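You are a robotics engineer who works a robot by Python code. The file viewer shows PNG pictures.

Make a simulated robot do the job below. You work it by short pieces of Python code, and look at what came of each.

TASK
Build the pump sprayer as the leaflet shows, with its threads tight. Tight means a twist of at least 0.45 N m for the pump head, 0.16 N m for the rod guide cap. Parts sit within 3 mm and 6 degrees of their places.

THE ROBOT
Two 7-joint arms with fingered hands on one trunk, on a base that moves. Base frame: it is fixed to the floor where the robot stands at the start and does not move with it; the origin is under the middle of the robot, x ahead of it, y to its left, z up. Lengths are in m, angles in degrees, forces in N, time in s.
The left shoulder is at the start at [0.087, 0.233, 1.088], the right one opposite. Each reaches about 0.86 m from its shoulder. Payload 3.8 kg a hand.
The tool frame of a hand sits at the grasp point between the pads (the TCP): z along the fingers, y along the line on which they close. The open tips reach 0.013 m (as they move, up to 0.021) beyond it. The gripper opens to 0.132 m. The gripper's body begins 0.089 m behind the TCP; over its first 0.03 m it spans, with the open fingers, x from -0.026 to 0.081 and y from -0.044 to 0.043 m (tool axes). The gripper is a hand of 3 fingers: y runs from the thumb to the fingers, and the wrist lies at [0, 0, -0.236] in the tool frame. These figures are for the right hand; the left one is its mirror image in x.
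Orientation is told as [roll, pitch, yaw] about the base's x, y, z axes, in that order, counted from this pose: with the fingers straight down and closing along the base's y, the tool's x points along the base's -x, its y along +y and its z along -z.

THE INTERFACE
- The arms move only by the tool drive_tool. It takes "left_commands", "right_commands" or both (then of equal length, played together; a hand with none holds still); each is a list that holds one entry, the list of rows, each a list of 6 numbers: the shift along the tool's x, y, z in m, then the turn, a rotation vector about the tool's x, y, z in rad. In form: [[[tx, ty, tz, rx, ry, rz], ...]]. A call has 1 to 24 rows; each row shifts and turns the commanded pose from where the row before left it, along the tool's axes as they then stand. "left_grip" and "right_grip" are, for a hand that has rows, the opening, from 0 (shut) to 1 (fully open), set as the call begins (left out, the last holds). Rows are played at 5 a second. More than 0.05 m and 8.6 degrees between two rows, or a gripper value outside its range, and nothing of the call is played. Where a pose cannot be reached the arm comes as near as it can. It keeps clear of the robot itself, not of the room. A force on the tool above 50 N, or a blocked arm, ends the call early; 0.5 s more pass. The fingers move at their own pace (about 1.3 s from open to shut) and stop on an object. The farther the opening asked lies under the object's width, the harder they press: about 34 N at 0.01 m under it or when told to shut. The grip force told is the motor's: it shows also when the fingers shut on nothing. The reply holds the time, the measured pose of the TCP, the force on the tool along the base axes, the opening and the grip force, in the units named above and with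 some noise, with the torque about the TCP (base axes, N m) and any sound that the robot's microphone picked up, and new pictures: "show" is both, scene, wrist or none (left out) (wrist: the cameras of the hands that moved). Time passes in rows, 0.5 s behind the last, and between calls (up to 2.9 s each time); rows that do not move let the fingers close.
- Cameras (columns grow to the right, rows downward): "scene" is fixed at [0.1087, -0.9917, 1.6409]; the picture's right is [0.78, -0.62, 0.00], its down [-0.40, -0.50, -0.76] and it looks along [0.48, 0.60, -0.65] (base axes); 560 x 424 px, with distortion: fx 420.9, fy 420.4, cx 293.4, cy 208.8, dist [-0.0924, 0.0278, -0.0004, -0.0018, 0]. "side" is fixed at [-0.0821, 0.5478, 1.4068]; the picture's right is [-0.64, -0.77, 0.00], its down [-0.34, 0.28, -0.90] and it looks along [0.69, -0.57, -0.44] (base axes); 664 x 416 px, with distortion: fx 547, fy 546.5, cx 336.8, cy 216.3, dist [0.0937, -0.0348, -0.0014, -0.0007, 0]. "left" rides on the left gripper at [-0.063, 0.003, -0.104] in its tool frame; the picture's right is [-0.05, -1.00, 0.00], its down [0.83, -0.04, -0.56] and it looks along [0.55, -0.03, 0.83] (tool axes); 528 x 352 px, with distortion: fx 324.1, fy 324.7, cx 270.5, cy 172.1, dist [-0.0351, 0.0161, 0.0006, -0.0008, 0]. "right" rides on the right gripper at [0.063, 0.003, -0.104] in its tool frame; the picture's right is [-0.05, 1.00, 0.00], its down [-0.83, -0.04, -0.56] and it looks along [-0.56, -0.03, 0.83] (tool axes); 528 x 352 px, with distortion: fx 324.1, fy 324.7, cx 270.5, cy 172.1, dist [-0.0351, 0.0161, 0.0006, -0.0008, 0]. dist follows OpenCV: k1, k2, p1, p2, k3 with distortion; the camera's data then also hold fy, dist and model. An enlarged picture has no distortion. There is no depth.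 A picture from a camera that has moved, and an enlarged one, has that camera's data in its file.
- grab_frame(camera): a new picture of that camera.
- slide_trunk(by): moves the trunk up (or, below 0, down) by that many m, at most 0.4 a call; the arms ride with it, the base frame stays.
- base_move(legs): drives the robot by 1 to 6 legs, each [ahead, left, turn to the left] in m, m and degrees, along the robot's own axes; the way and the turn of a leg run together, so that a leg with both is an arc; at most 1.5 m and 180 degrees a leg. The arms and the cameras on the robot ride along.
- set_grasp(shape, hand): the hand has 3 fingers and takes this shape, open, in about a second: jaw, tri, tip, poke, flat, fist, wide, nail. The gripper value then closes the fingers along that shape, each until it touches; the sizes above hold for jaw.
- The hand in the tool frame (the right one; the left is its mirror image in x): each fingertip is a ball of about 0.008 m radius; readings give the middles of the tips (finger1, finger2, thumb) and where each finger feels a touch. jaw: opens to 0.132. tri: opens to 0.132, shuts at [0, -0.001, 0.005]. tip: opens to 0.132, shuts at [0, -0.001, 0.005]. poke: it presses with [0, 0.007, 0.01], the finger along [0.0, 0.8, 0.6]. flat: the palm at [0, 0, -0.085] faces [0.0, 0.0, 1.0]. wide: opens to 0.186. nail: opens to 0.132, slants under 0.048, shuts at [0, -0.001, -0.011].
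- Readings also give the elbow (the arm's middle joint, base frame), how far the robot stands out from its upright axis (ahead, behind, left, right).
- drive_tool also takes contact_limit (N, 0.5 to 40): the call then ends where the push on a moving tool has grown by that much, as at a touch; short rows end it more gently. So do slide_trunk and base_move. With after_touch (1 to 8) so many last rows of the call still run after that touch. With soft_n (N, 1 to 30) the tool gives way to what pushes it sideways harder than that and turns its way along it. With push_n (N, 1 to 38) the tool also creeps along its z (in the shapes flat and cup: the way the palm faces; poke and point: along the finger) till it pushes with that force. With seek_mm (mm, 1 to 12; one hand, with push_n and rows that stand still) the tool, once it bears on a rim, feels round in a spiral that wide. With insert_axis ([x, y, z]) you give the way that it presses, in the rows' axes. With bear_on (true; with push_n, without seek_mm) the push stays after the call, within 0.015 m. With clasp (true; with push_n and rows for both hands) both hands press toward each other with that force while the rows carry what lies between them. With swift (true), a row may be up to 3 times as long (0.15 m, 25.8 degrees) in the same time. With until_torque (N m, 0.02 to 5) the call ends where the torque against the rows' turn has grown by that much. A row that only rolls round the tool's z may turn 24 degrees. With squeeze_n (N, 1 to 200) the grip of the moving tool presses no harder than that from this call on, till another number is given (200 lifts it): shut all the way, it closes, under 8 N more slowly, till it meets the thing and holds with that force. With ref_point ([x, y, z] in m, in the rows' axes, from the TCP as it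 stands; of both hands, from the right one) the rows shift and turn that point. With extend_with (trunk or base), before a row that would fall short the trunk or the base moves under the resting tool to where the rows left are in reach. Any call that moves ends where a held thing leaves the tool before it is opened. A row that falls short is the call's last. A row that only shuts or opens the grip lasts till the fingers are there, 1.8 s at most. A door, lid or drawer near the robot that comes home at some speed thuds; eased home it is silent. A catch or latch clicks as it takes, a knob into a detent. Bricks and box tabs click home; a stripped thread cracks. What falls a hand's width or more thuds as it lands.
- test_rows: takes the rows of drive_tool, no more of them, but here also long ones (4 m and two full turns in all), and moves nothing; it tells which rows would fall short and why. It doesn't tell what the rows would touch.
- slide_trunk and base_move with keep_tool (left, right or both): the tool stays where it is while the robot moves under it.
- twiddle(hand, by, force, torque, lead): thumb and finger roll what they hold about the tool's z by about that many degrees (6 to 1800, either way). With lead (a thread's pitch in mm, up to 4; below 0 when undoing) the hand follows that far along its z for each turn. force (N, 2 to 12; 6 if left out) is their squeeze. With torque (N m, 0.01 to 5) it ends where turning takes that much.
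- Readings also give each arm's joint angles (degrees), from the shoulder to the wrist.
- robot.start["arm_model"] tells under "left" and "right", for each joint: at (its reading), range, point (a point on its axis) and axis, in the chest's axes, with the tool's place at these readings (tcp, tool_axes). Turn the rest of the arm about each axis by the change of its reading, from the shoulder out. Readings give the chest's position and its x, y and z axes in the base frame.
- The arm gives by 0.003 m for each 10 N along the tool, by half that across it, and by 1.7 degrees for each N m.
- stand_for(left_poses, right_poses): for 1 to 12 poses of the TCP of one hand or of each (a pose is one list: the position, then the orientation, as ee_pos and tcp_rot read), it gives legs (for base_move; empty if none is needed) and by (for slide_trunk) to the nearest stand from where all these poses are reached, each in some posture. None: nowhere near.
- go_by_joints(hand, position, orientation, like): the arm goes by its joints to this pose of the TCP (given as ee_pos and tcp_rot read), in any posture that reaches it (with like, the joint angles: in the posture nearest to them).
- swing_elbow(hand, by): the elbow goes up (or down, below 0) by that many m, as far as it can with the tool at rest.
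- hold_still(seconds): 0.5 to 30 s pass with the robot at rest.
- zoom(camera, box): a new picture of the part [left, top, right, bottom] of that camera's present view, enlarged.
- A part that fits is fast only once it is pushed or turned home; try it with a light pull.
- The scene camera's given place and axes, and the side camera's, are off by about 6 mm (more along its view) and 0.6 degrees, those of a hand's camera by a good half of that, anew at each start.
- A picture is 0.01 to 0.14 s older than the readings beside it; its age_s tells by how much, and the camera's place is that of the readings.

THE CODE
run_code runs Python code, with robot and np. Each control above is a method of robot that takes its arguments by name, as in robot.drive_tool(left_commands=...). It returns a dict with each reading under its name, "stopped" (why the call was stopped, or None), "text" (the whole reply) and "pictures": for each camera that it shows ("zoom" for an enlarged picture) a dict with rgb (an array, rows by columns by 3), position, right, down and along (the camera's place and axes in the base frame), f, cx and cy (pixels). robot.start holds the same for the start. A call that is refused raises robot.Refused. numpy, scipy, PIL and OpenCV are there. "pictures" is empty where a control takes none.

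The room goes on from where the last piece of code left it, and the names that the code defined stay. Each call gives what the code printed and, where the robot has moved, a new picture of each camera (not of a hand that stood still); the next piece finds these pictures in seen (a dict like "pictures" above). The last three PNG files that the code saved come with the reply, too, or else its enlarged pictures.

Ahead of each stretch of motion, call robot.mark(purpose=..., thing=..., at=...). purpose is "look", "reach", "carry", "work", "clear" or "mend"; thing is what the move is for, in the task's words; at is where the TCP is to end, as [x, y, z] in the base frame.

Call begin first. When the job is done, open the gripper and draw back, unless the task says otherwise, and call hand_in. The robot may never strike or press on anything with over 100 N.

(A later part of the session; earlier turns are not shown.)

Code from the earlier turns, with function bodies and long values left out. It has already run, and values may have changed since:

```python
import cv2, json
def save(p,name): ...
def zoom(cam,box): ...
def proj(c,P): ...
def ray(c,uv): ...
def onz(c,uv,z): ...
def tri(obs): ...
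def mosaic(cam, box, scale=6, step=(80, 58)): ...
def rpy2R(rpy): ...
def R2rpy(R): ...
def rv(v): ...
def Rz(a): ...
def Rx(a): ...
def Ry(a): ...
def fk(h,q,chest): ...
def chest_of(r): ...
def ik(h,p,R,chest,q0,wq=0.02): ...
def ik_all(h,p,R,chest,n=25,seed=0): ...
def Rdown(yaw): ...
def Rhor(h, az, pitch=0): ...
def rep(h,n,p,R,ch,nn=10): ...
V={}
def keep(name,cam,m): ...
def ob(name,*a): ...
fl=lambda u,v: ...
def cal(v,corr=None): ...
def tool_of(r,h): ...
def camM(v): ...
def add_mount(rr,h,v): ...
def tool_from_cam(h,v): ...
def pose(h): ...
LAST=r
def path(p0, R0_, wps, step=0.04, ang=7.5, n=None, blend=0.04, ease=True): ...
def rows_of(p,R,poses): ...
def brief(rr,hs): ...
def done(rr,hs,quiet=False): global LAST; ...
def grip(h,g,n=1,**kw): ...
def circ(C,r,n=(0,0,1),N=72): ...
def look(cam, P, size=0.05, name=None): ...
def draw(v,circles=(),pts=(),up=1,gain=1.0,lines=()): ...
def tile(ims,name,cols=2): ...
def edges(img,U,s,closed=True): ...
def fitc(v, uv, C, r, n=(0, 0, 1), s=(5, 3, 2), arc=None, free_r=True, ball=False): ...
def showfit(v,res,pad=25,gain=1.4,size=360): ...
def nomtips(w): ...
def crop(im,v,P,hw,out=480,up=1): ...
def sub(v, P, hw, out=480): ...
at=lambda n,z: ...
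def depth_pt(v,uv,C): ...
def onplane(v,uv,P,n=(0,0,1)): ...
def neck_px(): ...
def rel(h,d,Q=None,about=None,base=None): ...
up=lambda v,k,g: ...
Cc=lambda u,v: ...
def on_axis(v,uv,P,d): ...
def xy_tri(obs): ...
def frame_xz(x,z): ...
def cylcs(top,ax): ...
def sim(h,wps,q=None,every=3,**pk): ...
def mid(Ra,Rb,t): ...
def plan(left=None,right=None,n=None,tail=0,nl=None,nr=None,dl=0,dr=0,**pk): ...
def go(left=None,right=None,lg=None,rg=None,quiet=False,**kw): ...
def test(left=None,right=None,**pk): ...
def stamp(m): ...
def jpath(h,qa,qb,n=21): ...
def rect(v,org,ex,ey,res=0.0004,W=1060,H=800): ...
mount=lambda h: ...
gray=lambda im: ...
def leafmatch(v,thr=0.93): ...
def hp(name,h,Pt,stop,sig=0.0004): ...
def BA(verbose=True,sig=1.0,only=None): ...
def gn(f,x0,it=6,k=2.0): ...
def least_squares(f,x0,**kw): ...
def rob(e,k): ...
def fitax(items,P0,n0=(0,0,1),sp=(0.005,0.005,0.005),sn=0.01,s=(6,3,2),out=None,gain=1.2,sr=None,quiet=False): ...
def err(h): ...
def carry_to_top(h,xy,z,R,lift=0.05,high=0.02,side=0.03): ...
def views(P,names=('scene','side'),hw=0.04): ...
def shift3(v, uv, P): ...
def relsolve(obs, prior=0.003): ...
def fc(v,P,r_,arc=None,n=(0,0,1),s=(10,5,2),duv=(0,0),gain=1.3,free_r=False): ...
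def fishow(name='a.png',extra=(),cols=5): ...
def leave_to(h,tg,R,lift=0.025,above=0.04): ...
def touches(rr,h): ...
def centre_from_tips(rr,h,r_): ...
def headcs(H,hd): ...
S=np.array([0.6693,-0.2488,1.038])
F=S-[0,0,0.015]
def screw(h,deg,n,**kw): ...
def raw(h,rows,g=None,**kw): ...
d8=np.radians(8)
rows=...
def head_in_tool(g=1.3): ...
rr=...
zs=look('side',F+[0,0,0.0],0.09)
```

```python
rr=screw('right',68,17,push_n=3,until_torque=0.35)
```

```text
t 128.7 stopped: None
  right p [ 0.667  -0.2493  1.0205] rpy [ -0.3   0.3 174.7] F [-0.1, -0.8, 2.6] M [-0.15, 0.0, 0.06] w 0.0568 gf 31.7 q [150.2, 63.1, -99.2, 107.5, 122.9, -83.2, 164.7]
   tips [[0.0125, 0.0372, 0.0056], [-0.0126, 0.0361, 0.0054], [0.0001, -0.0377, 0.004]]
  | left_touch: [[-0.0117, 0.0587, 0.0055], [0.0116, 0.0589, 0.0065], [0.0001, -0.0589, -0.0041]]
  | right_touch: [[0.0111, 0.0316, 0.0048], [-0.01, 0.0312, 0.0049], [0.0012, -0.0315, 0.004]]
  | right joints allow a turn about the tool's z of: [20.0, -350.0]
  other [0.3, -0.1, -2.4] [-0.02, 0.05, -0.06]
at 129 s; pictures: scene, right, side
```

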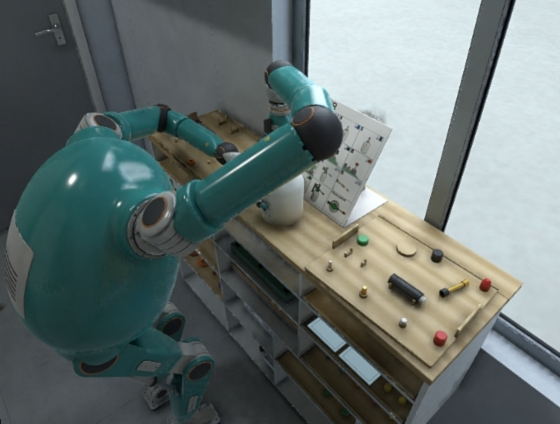

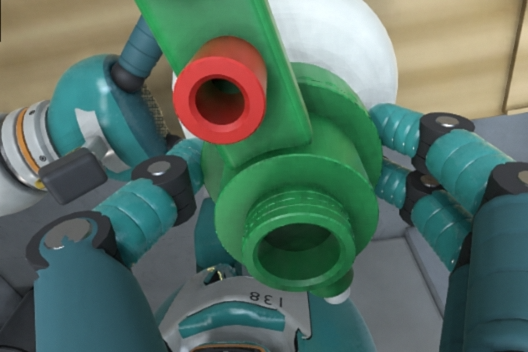

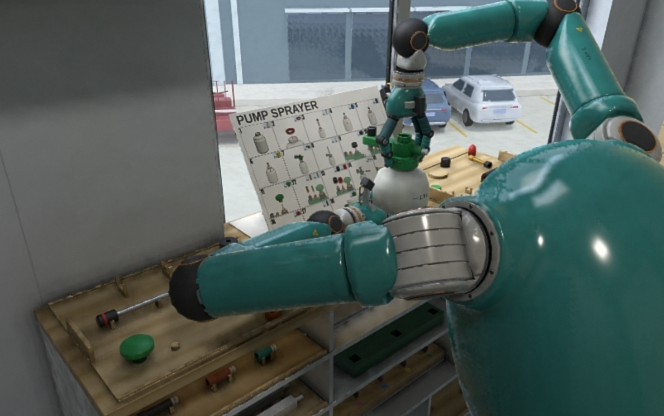

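```python
zs2=look('side',F+[0,0,0.0],0.09)
tile([draw(zs,[],up=1.3,gain=1.3),draw(zs2,[],up=1.3,gain=1.3)],'a.png')
ims=[]
for z_ in (zs,zs2):
    fitax([(z_,-0.064,0.0328,(215,325))],[S[0],S[1],1.067],sp=(0.0003,0.0003,0.004),s=(8,4,2),out=ims)
```

```text
fit [ 0.6693 -0.2488  1.0652] axis [-0. -0.  1.] tilt 0.0 err [1.0] 
fit [ 0.6693 -0.2488  1.0644] axis [-0. -0.  1.] tilt 0.0 err [0.5]
at 129 s; pictures: a.png
```

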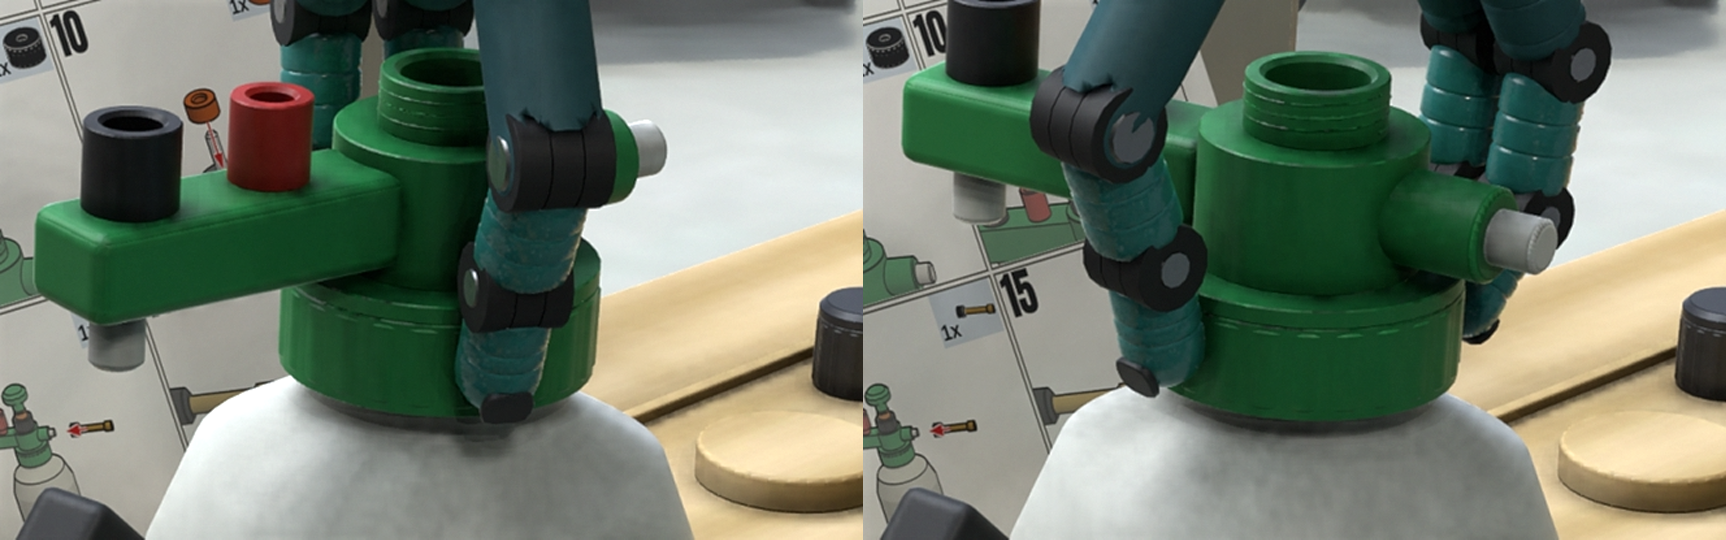

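```python
rows=[[0,0,-0.002,0,0,0]]+[[0,0,-0.0225,0,0,-d8]]*3+[[0,0,0,0,0,-np.radians(22.4)]]*7+[[0,0,0.0225,0,0,-d8]]*3
robot.mark(purpose='reach',thing='pump head',at=[S[0],S[1],1.022])
rr=raw('right',rows,g=0.62)
head_in_tool()
```

```text
t 132.0 stopped: None
  right p [ 0.6681 -0.2505  1.0202] rpy [ 0.5  0.2 19.6] F [-0.1, -0.3, 0.0] M [0.0, -0.02, 0.0] w 0.0794 gf 0.0 q [128.6, 61.5, -70.1, 106.6, 112.8, -99.1, -32.6]
   tips [[0.0117, 0.0481, 0.0053], [-0.012, 0.0497, 0.0045], [0.0001, -0.0498, 0.004]]
  | left_touch: [[-0.012, 0.0587, 0.0057], [0.0103, 0.0588, 0.006], [-0.0004, -0.0601, -0.0044]]
  | right joints allow a turn about the tool's z of: [220.0, -140.0]
[-0.0029  0.0026 -0.0445] [ 0.     -0.0002 -0.0433]
at 132 s; pictures: scene, right, side, a.png
```

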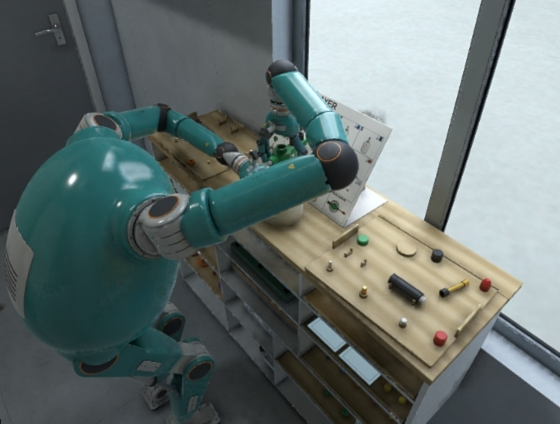

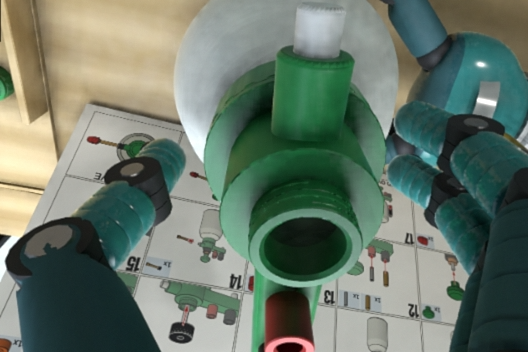

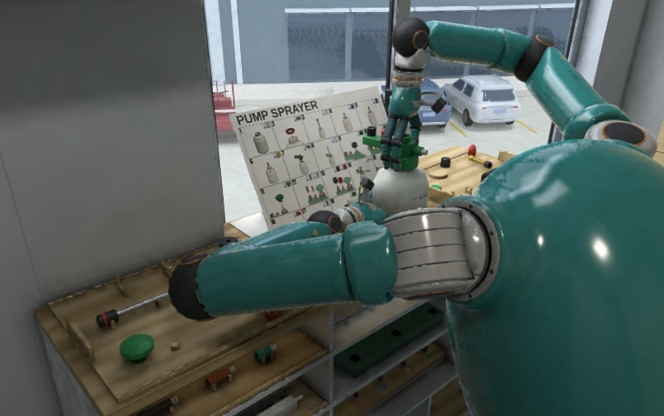

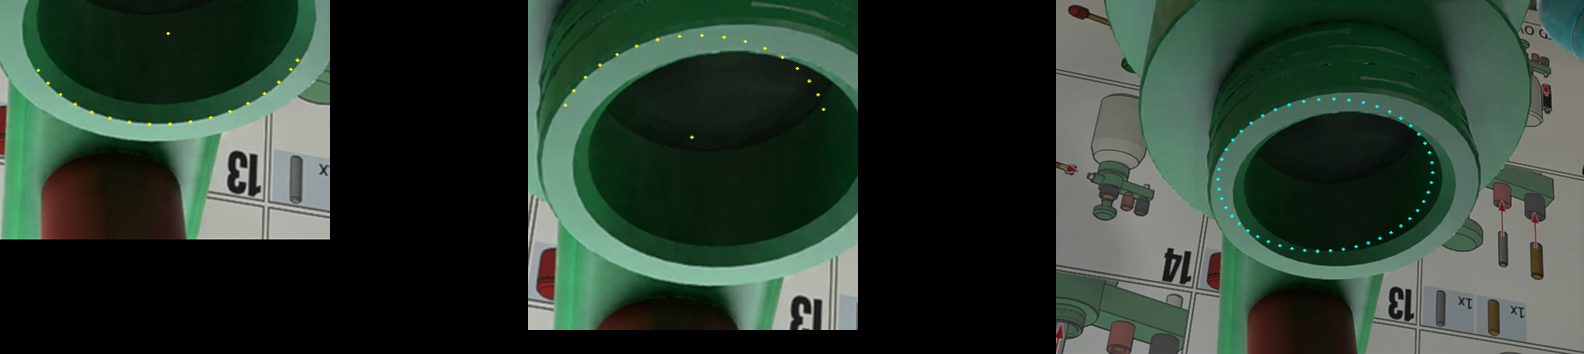

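```python
rr=raw('right',[[0,0.002,0,0,0,0]]+[[0]*6]*4,g=0.0,squeeze_n=32)
if len(touches(rr,'right'))==3:
    robot.mark(purpose='work',thing='pump head',at=[S[0],S[1],1.019])
    rr=screw('right',192,24,push_n=3,until_torque=0.25)
```

```text
t 133.4 stopped: None
  right p [ 0.6685 -0.2477  1.0213] rpy [ 0.5  0.2 19.4] F [-0.3, -1.1, -0.7] M [0.01, 0.01, 0.05] w 0.0575 gf 32.3 q [128.7, 61.4, -70.1, 106.9, 112.9, -99.1, -32.1]
   tips [[0.0129, 0.037, 0.0054], [-0.0121, 0.0359, 0.0051], [0.0001, -0.0382, 0.0031]]
  | left_mean force: [0.44, 0.02, -0.74]
  | left_touch: [[-0.0117, 0.0591, 0.0063], [0.011, 0.0593, 0.0058], [0.0001, -0.0601, -0.0054]]
  | right_mean force: [0.15, 0.04, 0.16]
  | right_touch: [[0.0093, 0.0318, 0.0049], [-0.0101, 0.0305, 0.0052], [0.0009, -0.0318, 0.0036]]
  | right joints allow a turn about the tool's z of: [220.0, -140.0]
t 135.1 stopped: stopped in row 7 (right hand): the torque grew by the amount asked; the commanded pose is now the measured one
  right p [ 0.6692 -0.2471  1.022 ] rpy [  1.2  -0.2 -17.9] F [2.8, -2.5, 8.2] M [0.12, -0.1, -0.14] w 0.0558 gf 32.2 q [130.4, 62.2, -72.1, 107.4, 113.4, -97.0, 4.7]
   tips [[0.0129, 0.037, 0.0054], [-0.012, 0.0349, 0.0047], [0.0003, -0.0363, 0.0048]]
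  | left_touch: [[-0.0128, 0.0585, 0.0052], [0.0106, 0.0579, 0.0062], [0.0006, -0.0599, -0.0047]]
  | right joints allow a turn about the tool's z of: [180.0, -180.0]
  | stopped in row 7 (right hand): the torque grew by the amount asked; the commanded pose is now the measured one
  other [-3.1, 1.5, -1.3] [-0.02, -0.14, 0.11]
at 135 s; pictures: scene, right, side
```

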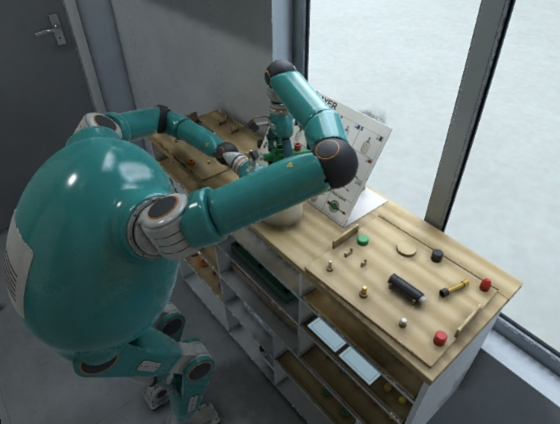

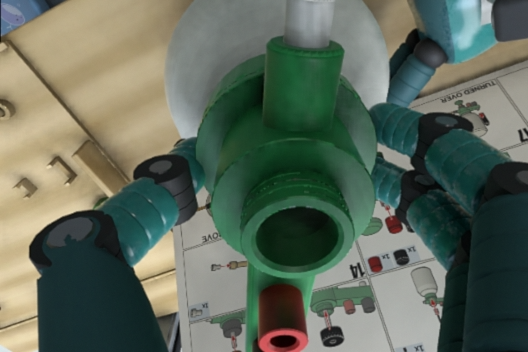

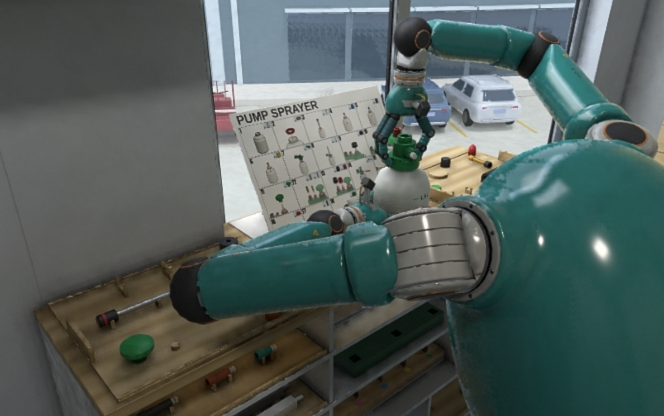

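```python
def tighten(h,deg,n=2,**kw):
    rr=robot.drive_tool(**{h+'_commands':[[[0,0,0,0,0,np.radians(deg/n)]]*n]},**kw);done(rr,[h],True)
    o='left' if h=='right' else 'right';p,R=pose(h)
    print('t',rr['time'],'yaw %.1f'%R2rpy(R)[2],'F',rr[h+'_ft_force'],'M',rr[h+'_moment'],'| other',rr[o+'_ft_force'],rr[o+'_moment'],rr['stopped'],[l for l in rr['text'].split('\n') if 'heard' in l]);return rr
rr=tighten('right',3.0)
for i in range(2):
    if rr['right_moment'][2]<0.4: rr=tighten('right',2.0)
```

```text
t 135.9 yaw -20.8 F [2.7, -4.6, 5.6] M [-0.01, -0.04, 0.08] | other [-3.2, 3.2, 0.7] [0.0, -0.26, -0.03] None []
t 136.8 yaw -22.8 F [3.9, -2.8, 5.1] M [-0.01, 0.02, 0.09] | other [-2.8, 4.1, 0.1] [0.0, -0.22, -0.17] None []
t 137.7 yaw -24.9 F [4.7, -7.5, 8.3] M [-0.65, -0.18, 0.12] | other [-4.5, 6.3, 0.4] [0.03, -0.06, -0.02] None []
at 138 s; pictures: scene, right, side
```

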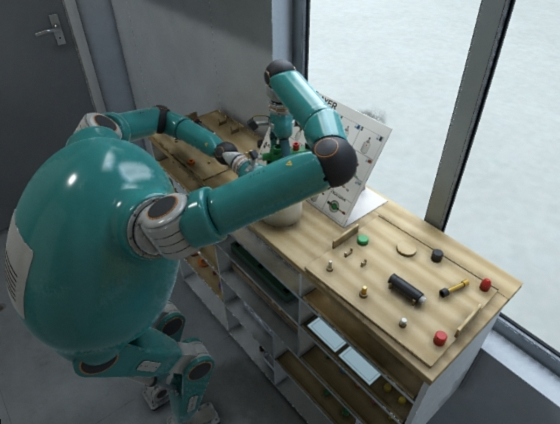

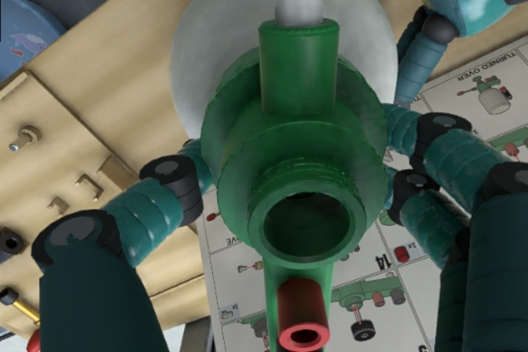

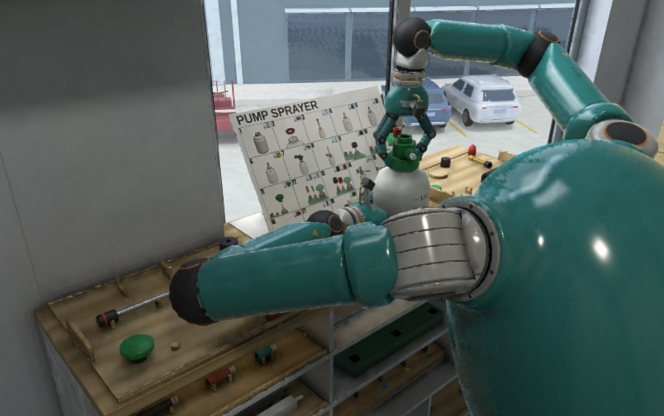

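```python
print(rr['text'])
print(pose('right')[0],R2rpy(pose('right')[1]),pose('left')[0],R2rpy(pose('left')[1]))
zs=look('side',F+[0,0,-0.01],0.1);zr=mosaic('right',[130,0,480,352],scale=2.5);zr['cam']='right'
tile([draw(zs,[(S-[0,0,0.0376],0.0328),(np.r_[S[:2],0.96],0.06)],up=1.4,gain=1.3),draw(zr,[],gain=1.4)],'a.png')
```

```text
time: 137.7
left_ee_pos: [0.6649, -0.2451, 0.9071]
left_tcp_rot: [2.7, -81.7, -85.7]
left_ft_force: [-4.5, 6.3, 0.4]
left_moment: [0.03, -0.06, -0.02]
left_gripper_width: 0.1119
left_grip_force: 30.4
left_shape: jaw
left_fingertips: [[-0.0125, 0.0631, 0.0051], [0.0119, 0.0637, 0.0062], [0.0004, -0.0645, 0.0036]]
left_touch: [[-0.0123, 0.0579, 0.0049], [0.0112, 0.0576, 0.0055], [0.001, -0.0602, -0.006]]
left_joint angles: [79.0, 55.7, -65.8, 118.5, -75.7, 6.8, -127.2]
left_elbow: [0.5525, 0.2713, 0.9639]
right_ee_pos: [0.6699, -0.2503, 1.0216]
right_tcp_rot: [0.3, -0.5, -24.8]
right_ft_force: [4.7, -7.5, 8.3]
right_moment: [-0.65, -0.18, 0.12]
right_gripper_width: 0.0511
right_grip_force: 32.4
right_shape: jaw
right_fingertips: [[0.0122, 0.0352, 0.0054], [-0.0112, 0.0303, 0.0052], [0.0, -0.0351, 0.0037]]
right_joint angles: [131.0, 62.1, -73.0, 107.2, 113.3, -97.5, 11.5]
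right_elbow: [0.5751, -0.5279, 1.2094]
right joints allow a turn about the tool's z of: [180.0, -190.0]
trunk travel left (down, up): [-0.376, 0.105]
robot x, y, heading: [0.2246, -0.1505, 0.2]
stands out: [0.517, 0.28, 0.484, 0.441]
chest position: [0.265, -0.1499, 1.0758]
chest axes: [[0.8941, 0.0015, -0.4478], [-0.0016, 1.0, 0.0001], [0.4478, 0.0006, 0.8941]]
[ 0.6694 -0.251   1.0217] [  0.3345  -0.4192 -24.8655] [ 0.6651 -0.2469  0.9071] [  2.9316 -81.7818 -85.7613]
at 138 s; pictures: a.png
```

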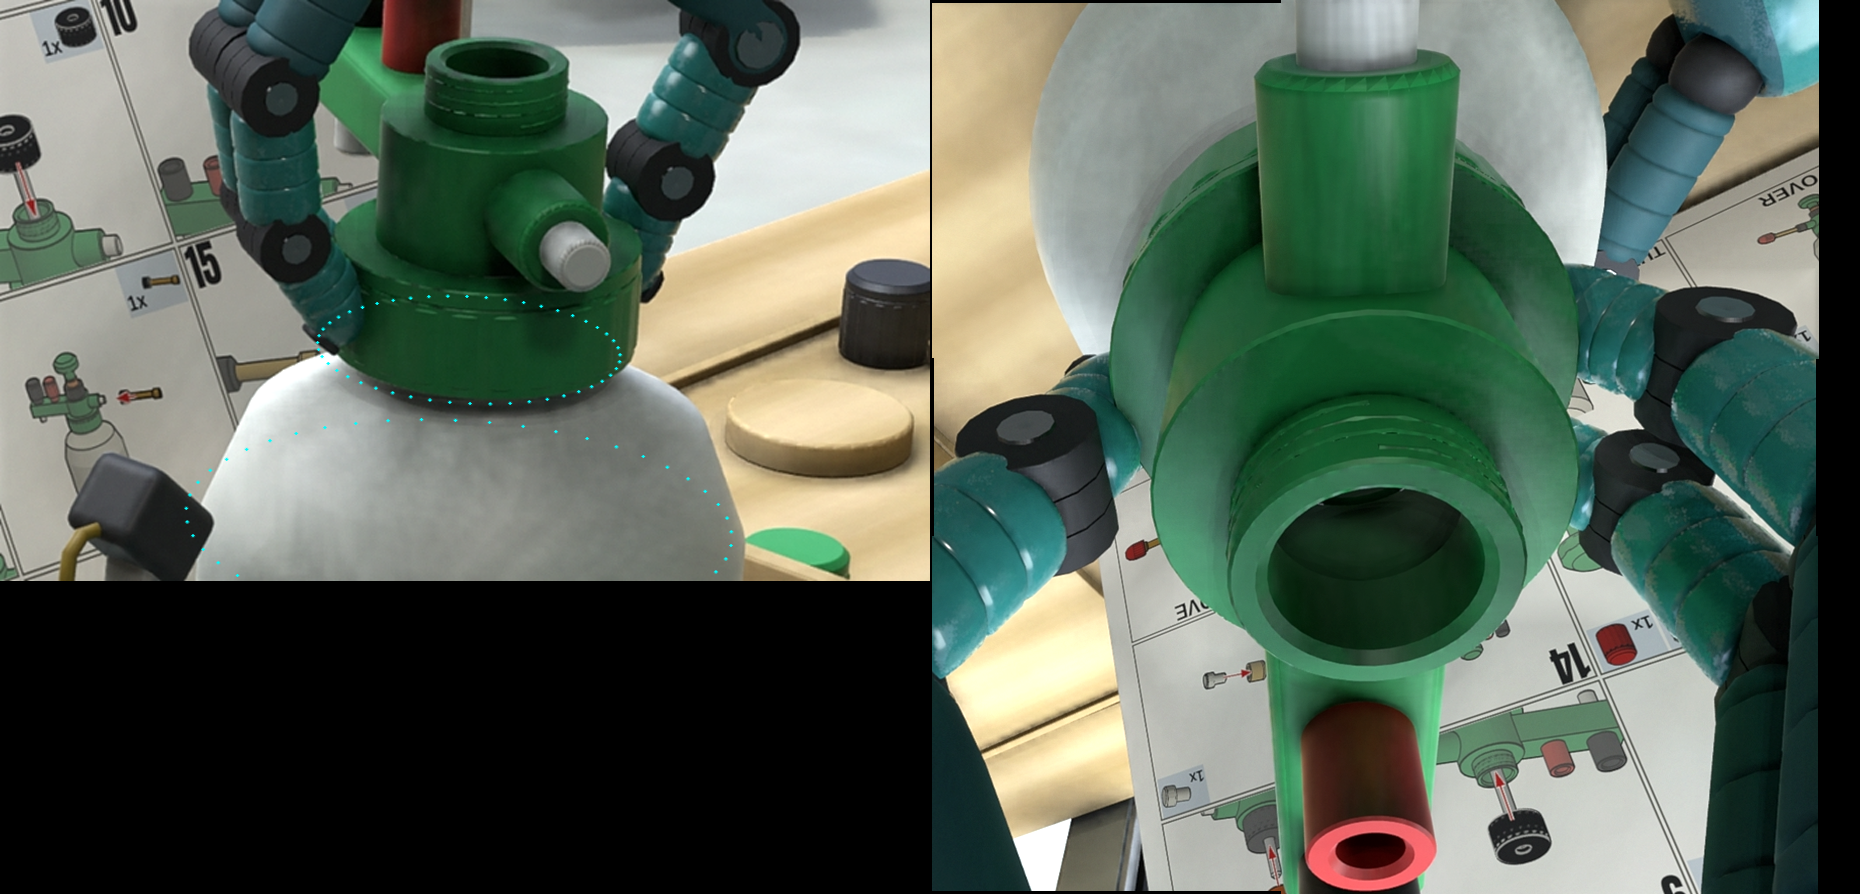

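```python
robot.mark(purpose='mend',thing='pump head',at=list(pose('right')[0]))
rr=grip('right',0.6)
print(rr['left_ft_force'],rr['left_moment'],rr['left_fingertips'],pose('left')[0])
zs=look('side',F+[0,0,-0.01],0.1);zr=mosaic('right',[130,0,480,352],scale=2.5);zr['cam']='right'
tile([draw(zs,[(S-[0,0,0.0376],0.0328),(np.r_[S[:2],0.96],0.06)],up=1.4,gain=1.3),draw(zr,[],gain=1.4)],'a.png')
```

```text
t 139.8 stopped: None
  right p [ 0.6702 -0.2507  1.0225] rpy [  0.2  -1.1 -25. ] F [-0.7, -0.5, 0.5] M [0.02, 0.01, -0.02] w 0.0799 gf 0.0 q [131.2, 62.1, -73.1, 107.2, 113.0, -97.7, 11.7]
   tips [[0.0119, 0.048, 0.0045], [-0.0117, 0.0486, 0.0053], [-0.0002, -0.0492, 0.0039]]
  | left_mean force: [-1.3, 1.24, -1.18]
  | left_touch: [[-0.0117, 0.0588, 0.0048], [0.011, 0.0576, 0.0068], [0.0008, -0.0605, -0.0062]]
  | right_mean force: [0.85, -1.13, 0.73]
  | right joints allow a turn about the tool's z of: [170.0, -180.0]
[-0.8, -0.2, -1.3] [-0.01, 0.0, -0.04] [[-0.0118, 0.0641, 0.0048], [0.0119, 0.0637, 0.0062], [0.0004, -0.0645, 0.0036]] [ 0.6677 -0.2457  0.907 ]
at 140 s; pictures: scene, right, left, side, a.png
```

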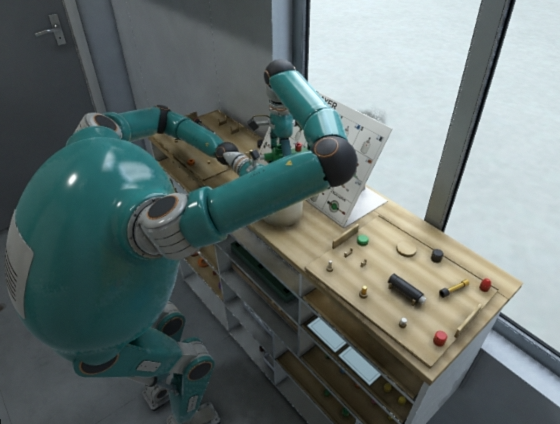

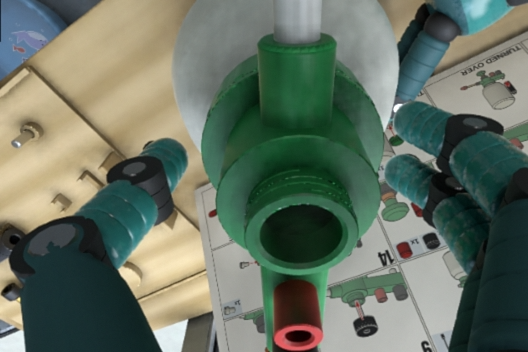

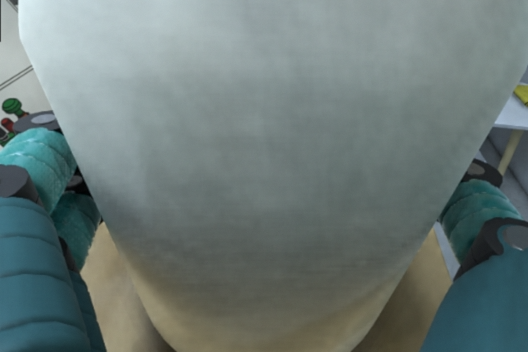

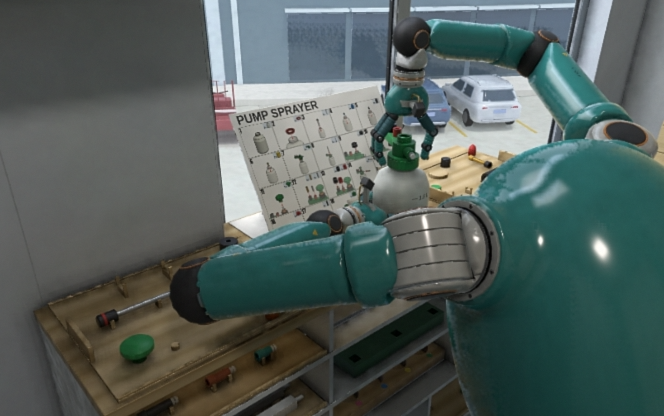

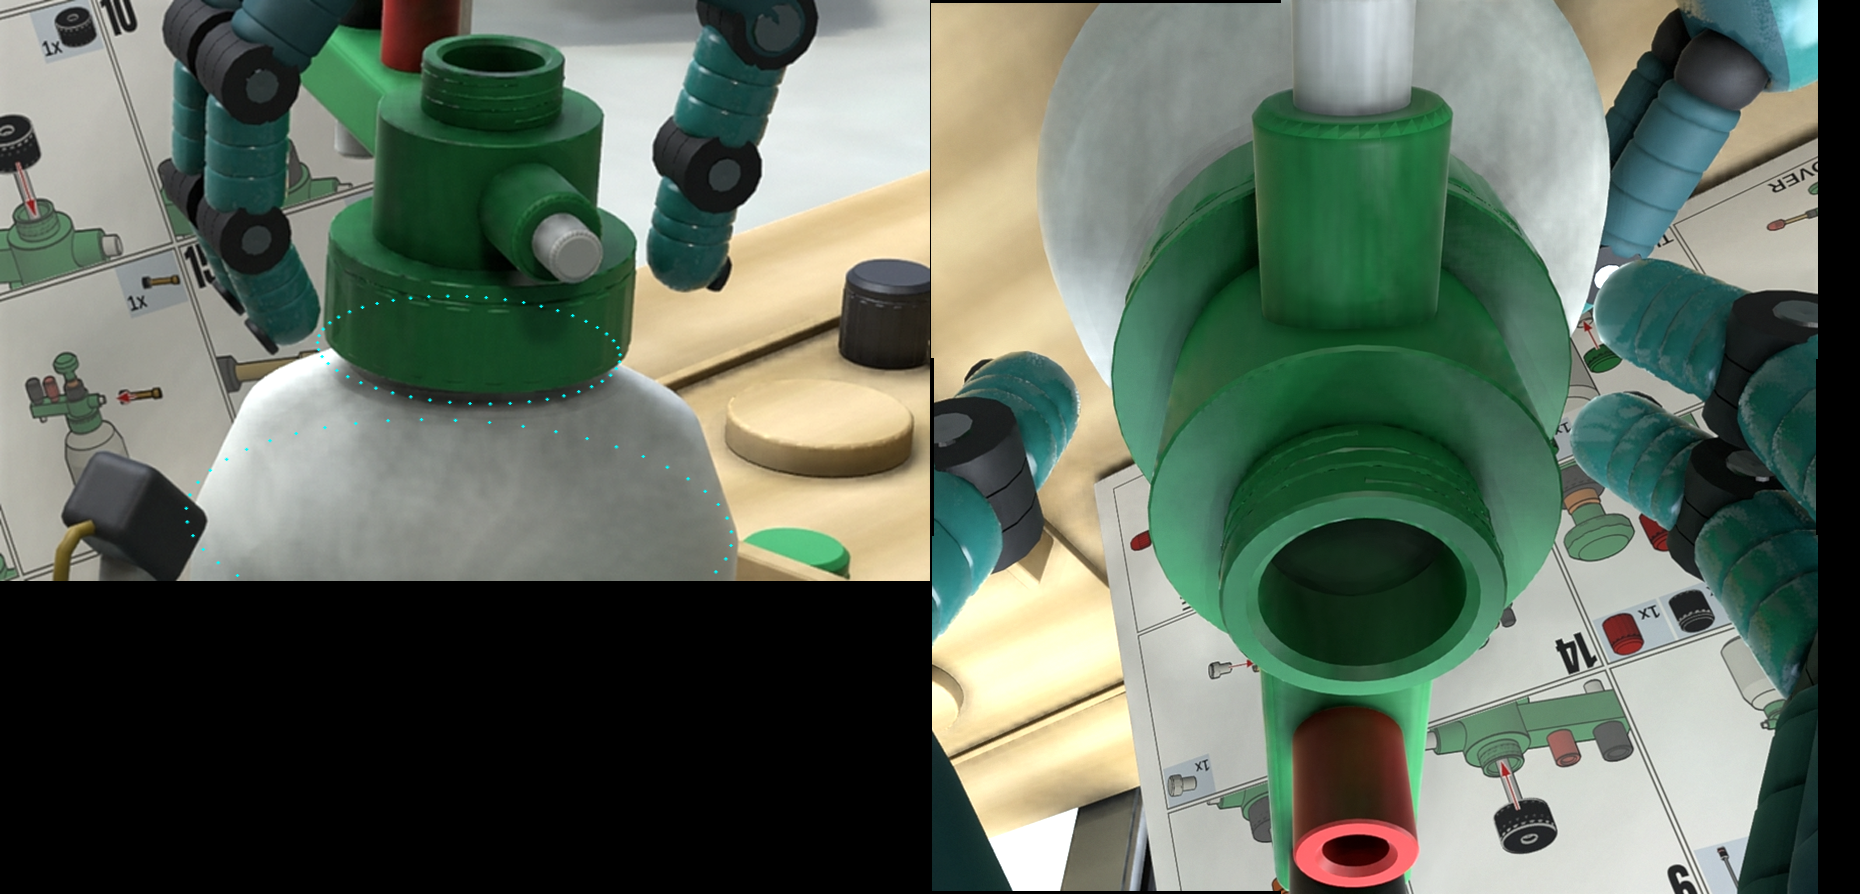

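```python
print([k for k in V.keys()])
ims=[]
for cam in ['side','scene','right','left']:
    ims.append(robot.grab_frame(camera=cam)['pictures'][cam]['rgb'])
tile(ims,'all.png',2)
```

```text
['mL', 'mT', 'mS2', 'mS', 'mT2', 'mR', 'mR2', 'R0', 'side0', 'L1', 'R1', 'sc1', 'side1', 'L2', 'sc2', 'L3', 'L3b', 'L4', 'sd4', 'L4m', 'sd4m', 'L5', 'sd5', 'cylS', 'cylC', 'L6', 'sd6', 'L7', 'sd8', 'R2', 'L8', 'R3', 'sc3', 'sd9', 'R4', 'R5', 'L9', 'sd10', 'sc4', 'L9b', 'L10', 'R6', 'sc5', 'sd11', 'L11', 'L12', 'L13', 'L14', 'R7', 'R8']
at 140 s; pictures: all.png
```

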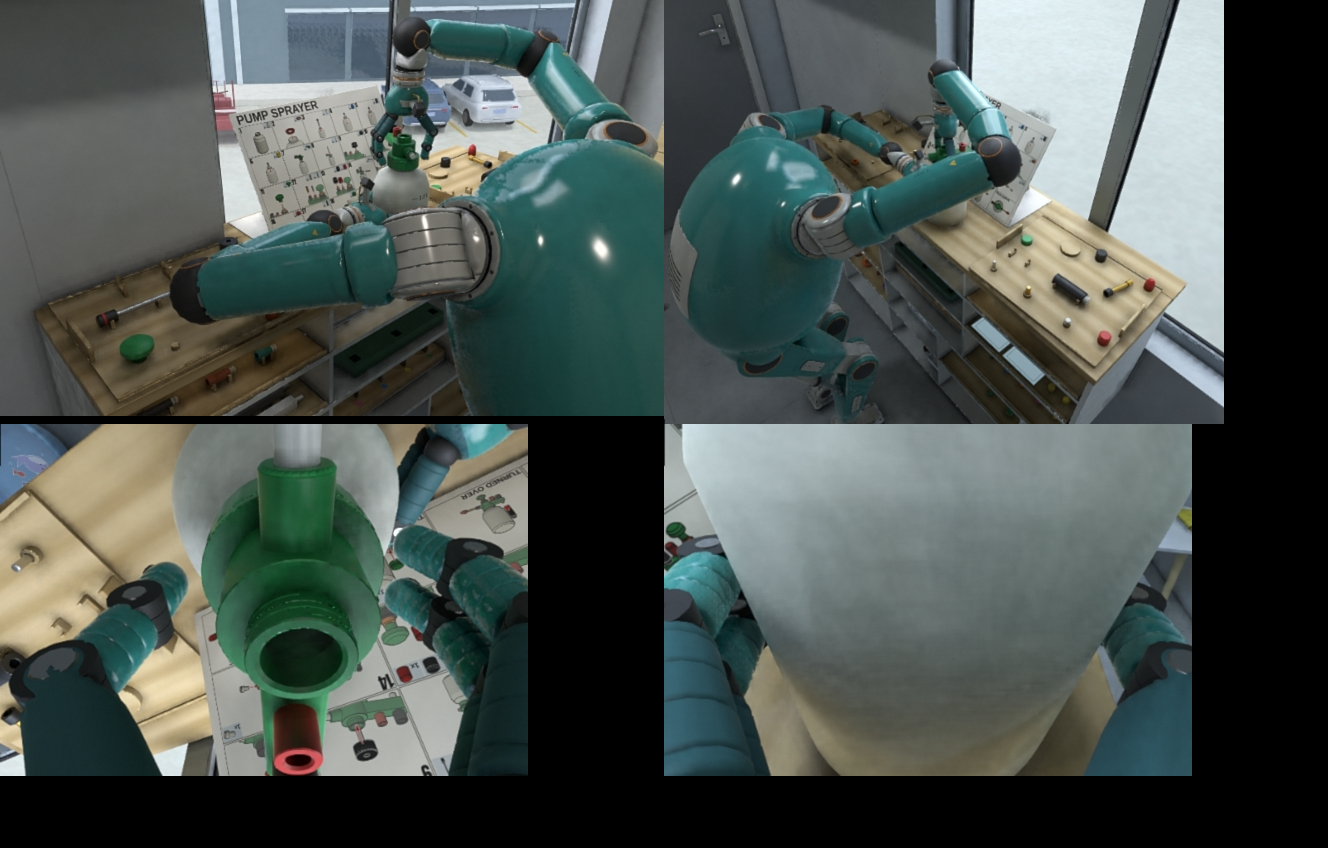

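```python
Z=np.array([0,0,1.])
H=np.array([0.668,-0.25,1.067]);hd=np.array([np.cos(np.radians(-22)),np.sin(np.radians(-22)),0])
sd=look('side',H-0.04*Z,0.085,'sd12')
rr_=dict(robot.grab_frame(camera='right')['pictures']['right']);rr_['cam']='right'
m=keep('R9','right',mosaic('right',[170,0,420,352],3))
print(pose('right'),pose('left')[0])
a=draw(sd,headcs(H,hd),up=2)
b=draw(m,headcs(H,hd))
save(a,'a.png');save(b,'b.png');save(cv2.resize(sd['rgb'],None,fx=2,fy=2,interpolation=cv2.INTER_CUBIC),'c.png')
```

```text
(array([ 0.6702, -0.2507,  1.0225]), array([[-0.9058,  0.4232,  0.0179],
       [ 0.4232,  0.906 , -0.005 ],
       [-0.0184,  0.0031, -0.9998]])) [ 0.6677 -0.2457  0.907 ]
at 140 s; pictures: a.png, b.png, c.png
```

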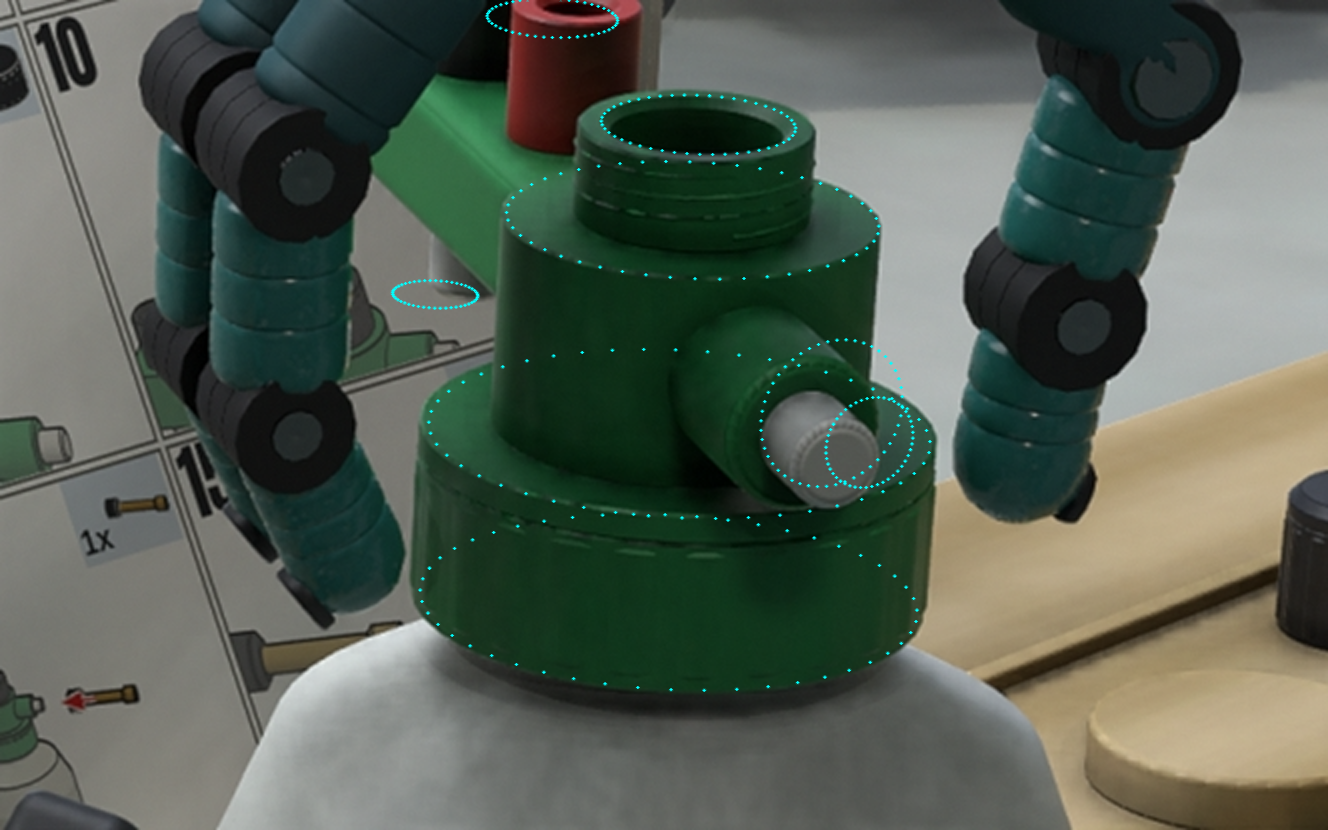

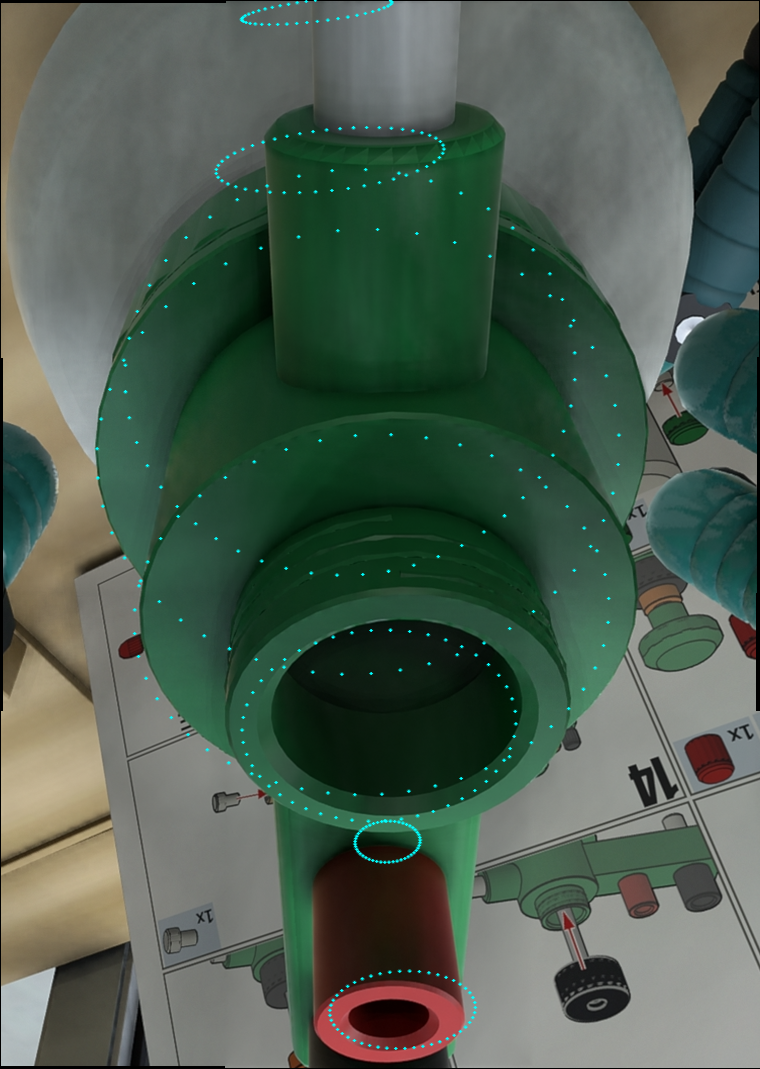

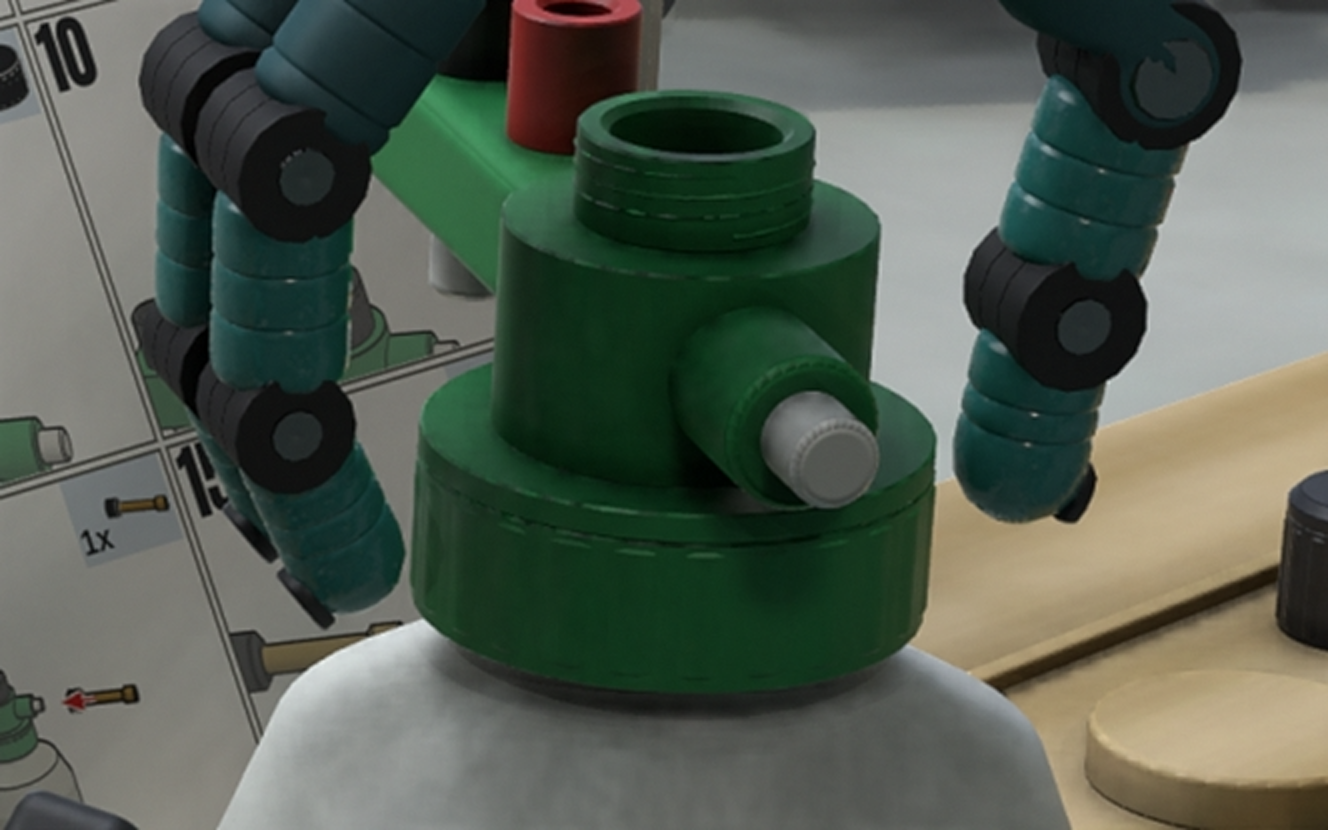

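```python
out=[]
P,n=fitax([('sd12',0,0.0149,(0,180)),('sd12',0,0.0122,None),('sd12',-0.0125,0.0235,[(150,390)]),('sd12',-0.041,0.0325,[(160,380)]),('sd12',-0.0645,0.032,(200,340)),
 ('R9',0,0.0149,(170,370)),('R9',0,0.0122,None),('R9',-0.0125,0.0235,(-20,200)),('R9',-0.041,0.0325,[(-10,50),(130,190)])],[0.667,-0.249,1.067],s=(14,8,4,2),out=out,sr=0.0004)
tile(out,'a.png')
print(LAST['text'])
```

```text
fit [ 0.6661 -0.2474  1.0685] axis [0. 0. 1.] tilt 0.0 err [2.04, 1.3, 0.71, 0.8, 0.45, 0.54, 1.36, 1.18, 1.66] ('dr', array([-0.,  0.,  0.,  0.,  0., -0.,  0.,  0.,  0.]))
time: 139.8
left_ee_pos: [0.6671, -0.2453, 0.9072]
left_tcp_rot: [0.0, -81.7, -82.7]
left_ft_force: [-0.8, -0.2, -1.3]
left_mean force: [-1.3, 1.24, -1.18]
left_moment: [-0.01, 0.0, -0.04]
left_gripper_width: 0.1119
left_grip_force: 29.8
left_shape: jaw
left_fingertips: [[-0.0118, 0.0641, 0.0048], [0.0119, 0.0637, 0.0062], [0.0004, -0.0645, 0.0036]]
left_touch: [[-0.0117, 0.0588, 0.0048], [0.011, 0.0576, 0.0068], [0.0008, -0.0605, -0.0062]]
left_joint angles: [79.3, 55.5, -66.0, 118.1, -75.6, 6.6, -126.7]
left_elbow: [0.5512, 0.2703, 0.9687]
right_ee_pos: [0.6724, -0.2509, 1.0221]
right_tcp_rot: [0.2, -1.0, -25.1]
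right_ft_force: [-0.7, -0.5, 0.5]
right_mean force: [0.85, -1.13, 0.73]
right_moment: [0.02, 0.01, -0.02]
right_gripper_width: 0.0799
right_grip_force: 0.0
right_shape: jaw
right_fingertips: [[0.0119, 0.048, 0.0045], [-0.0117, 0.0486, 0.0053], [-0.0002, -0.0492, 0.0039]]
right_joint angles: [131.2, 62.1, -73.1, 107.2, 113.0, -97.7, 11.7]
right_elbow: [0.5737, -0.5305, 1.2079]
right joints allow a turn about the tool's z of: [170.0, -180.0]
trunk travel left (down, up): [-0.376, 0.105]
robot x, y, heading: [0.2246, -0.1505, 0.2]
stands out: [0.519, 0.28, 0.482, 0.441]
chest position: [0.2654, -0.1497, 1.0758]
chest axes: [[0.894, 0.0015, -0.4481], [-0.0016, 1.0, 0.0], [0.4481, 0.0007, 0.894]]
at 140 s; pictures: a.png
```

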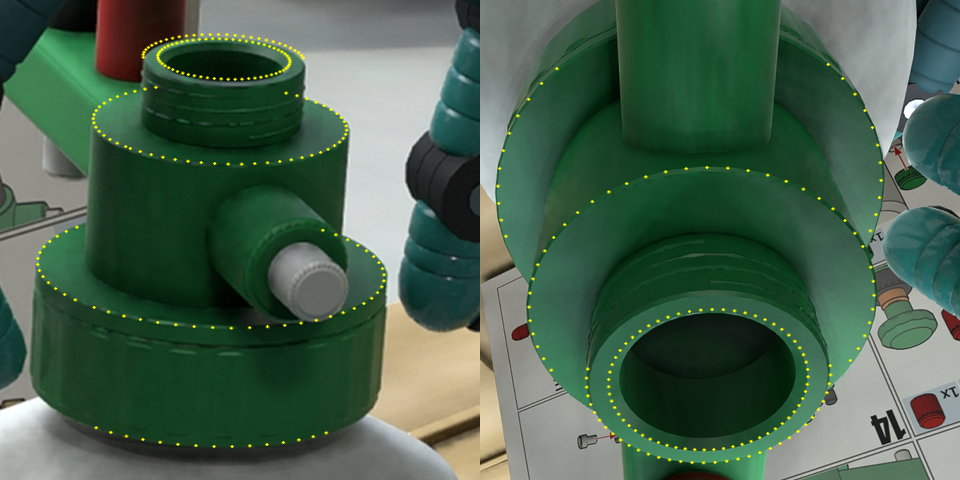

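```python
robot.mark(purpose='mend',thing='pump head',at=[0.666,-0.248,1.021])
p,R=pose('right')
tg=np.array([0.6661,-0.2474,1.0205])-0.0015*R[:,1]
rr=go(right=[(tg,Rdown(-25))],n=2)
rr=grip('right',0,squeeze_n=32)
print(rr['text'])
print(centre_from_tips(rr,'right',0.0328))
```

```text
t 140.7 stopped: None
  right p [ 0.6638 -0.2457  1.0182] rpy [  0.6   1.1 -24.6] F [-0.7, 0.3, -1.2] M [0.02, -0.04, -0.03] w 0.08 gf 0.0 q [130.3, 61.9, -72.6, 107.7, 114.3, -96.7, 11.9]
   tips [[0.0119, 0.048, 0.0045], [-0.0117, 0.0486, 0.0053], [0.0006, -0.0476, 0.0043]]
  | left_touch: [[-0.0125, 0.0587, 0.0053], [0.0115, 0.0581, 0.0058], [-0.0004, -0.0604, -0.0053]]
  | right joints allow a turn about the tool's z of: [180.0, -190.0]
t 142.2 stopped: None
  right p [ 0.6636 -0.2459  1.0181] rpy [  0.6   1.  -24.6] F [0.0, 0.7, -0.3] M [0.01, -0.01, -0.04] w 0.0581 gf 31.8 q [130.3, 62.0, -72.6, 107.8, 114.3, -96.7, 11.9]
   tips [[0.0124, 0.0342, 0.0049], [-0.0124, 0.0361, 0.005], [0.0002, -0.0393, 0.0034]]
  | left_mean force: [-0.08, 0.15, -1.25]
  | left_touch: [[-0.0124, 0.0588, 0.0048], [0.0112, 0.0585, 0.0064], [0.0001, -0.0593, -0.0062]]
  | right_mean force: [-0.07, 0.17, 0.02]
  | right_touch: [[0.008, 0.0295, 0.0046], [-0.0094, 0.0308, 0.0048], [-0.0013, -0.0344, 0.0043]]
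  | right joints allow a turn about the tool's z of: [180.0, -190.0]
time: 142.2
left_ee_pos: [0.6672, -0.2455, 0.9072]
left_tcp_rot: [0.0, -81.7, -82.7]
left_ft_force: [-0.6, -0.2, -1.0]
left_mean force: [-0.08, 0.15, -1.25]
left_moment: [0.03, 0.0, 0.02]
left_gripper_width: 0.1119
left_grip_force: 29.8
left_shape: jaw
left_fingertips: [[-0.0118, 0.0641, 0.0048], [0.0119, 0.0637, 0.0062], [0.0004, -0.0645, 0.0036]]
left_touch: [[-0.0124, 0.0588, 0.0048], [0.0112, 0.0585, 0.0064], [0.0001, -0.0593, -0.0062]]
left_joint angles: [79.4, 55.5, -66.1, 118.1, -75.6, 6.6, -126.7]
left_elbow: [0.5512, 0.2703, 0.9687]
right_ee_pos: [0.6635, -0.2449, 1.0173]
right_tcp_rot: [0.5, 1.0, -24.6]
right_ft_force: [0.0, 0.7, -0.3]
right_mean force: [-0.07, 0.17, 0.02]
right_moment: [0.01, -0.01, -0.04]
right_gripper_width: 0.0581
right_grip_force: 31.8
right_shape: jaw
right_fingertips: [[0.0124, 0.0342, 0.0049], [-0.0124, 0.0361, 0.005], [0.0002, -0.0393, 0.0034]]
right_touch: [[0.008, 0.0295, 0.0046], [-0.0094, 0.0308, 0.0048], [-0.0013, -0.0344, 0.0043]]
right_joint angles: [130.3, 62.0, -72.6, 107.8, 114.3, -96.7, 11.9]
right_elbow: [0.5732, -0.5305, 1.2042]
right joints allow a turn about the tool's z of: [180.0, -190.0]
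trunk travel left (down, up): [-0.376, 0.105]
robot x, y, heading: [0.2246, -0.1505, 0.2]
stands out: [0.519, 0.28, 0.482, 0.442]
chest position: [0.2654, -0.1497, 1.0758]
chest axes: [[0.894, 0.0015, -0.4481], [-0.0017, 1.0, 0.0], [0.4481, 0.0008, 0.894]]
[-0.0027 -0.0005 -0.0025]
at 142 s; pictures: scene, right, side
```

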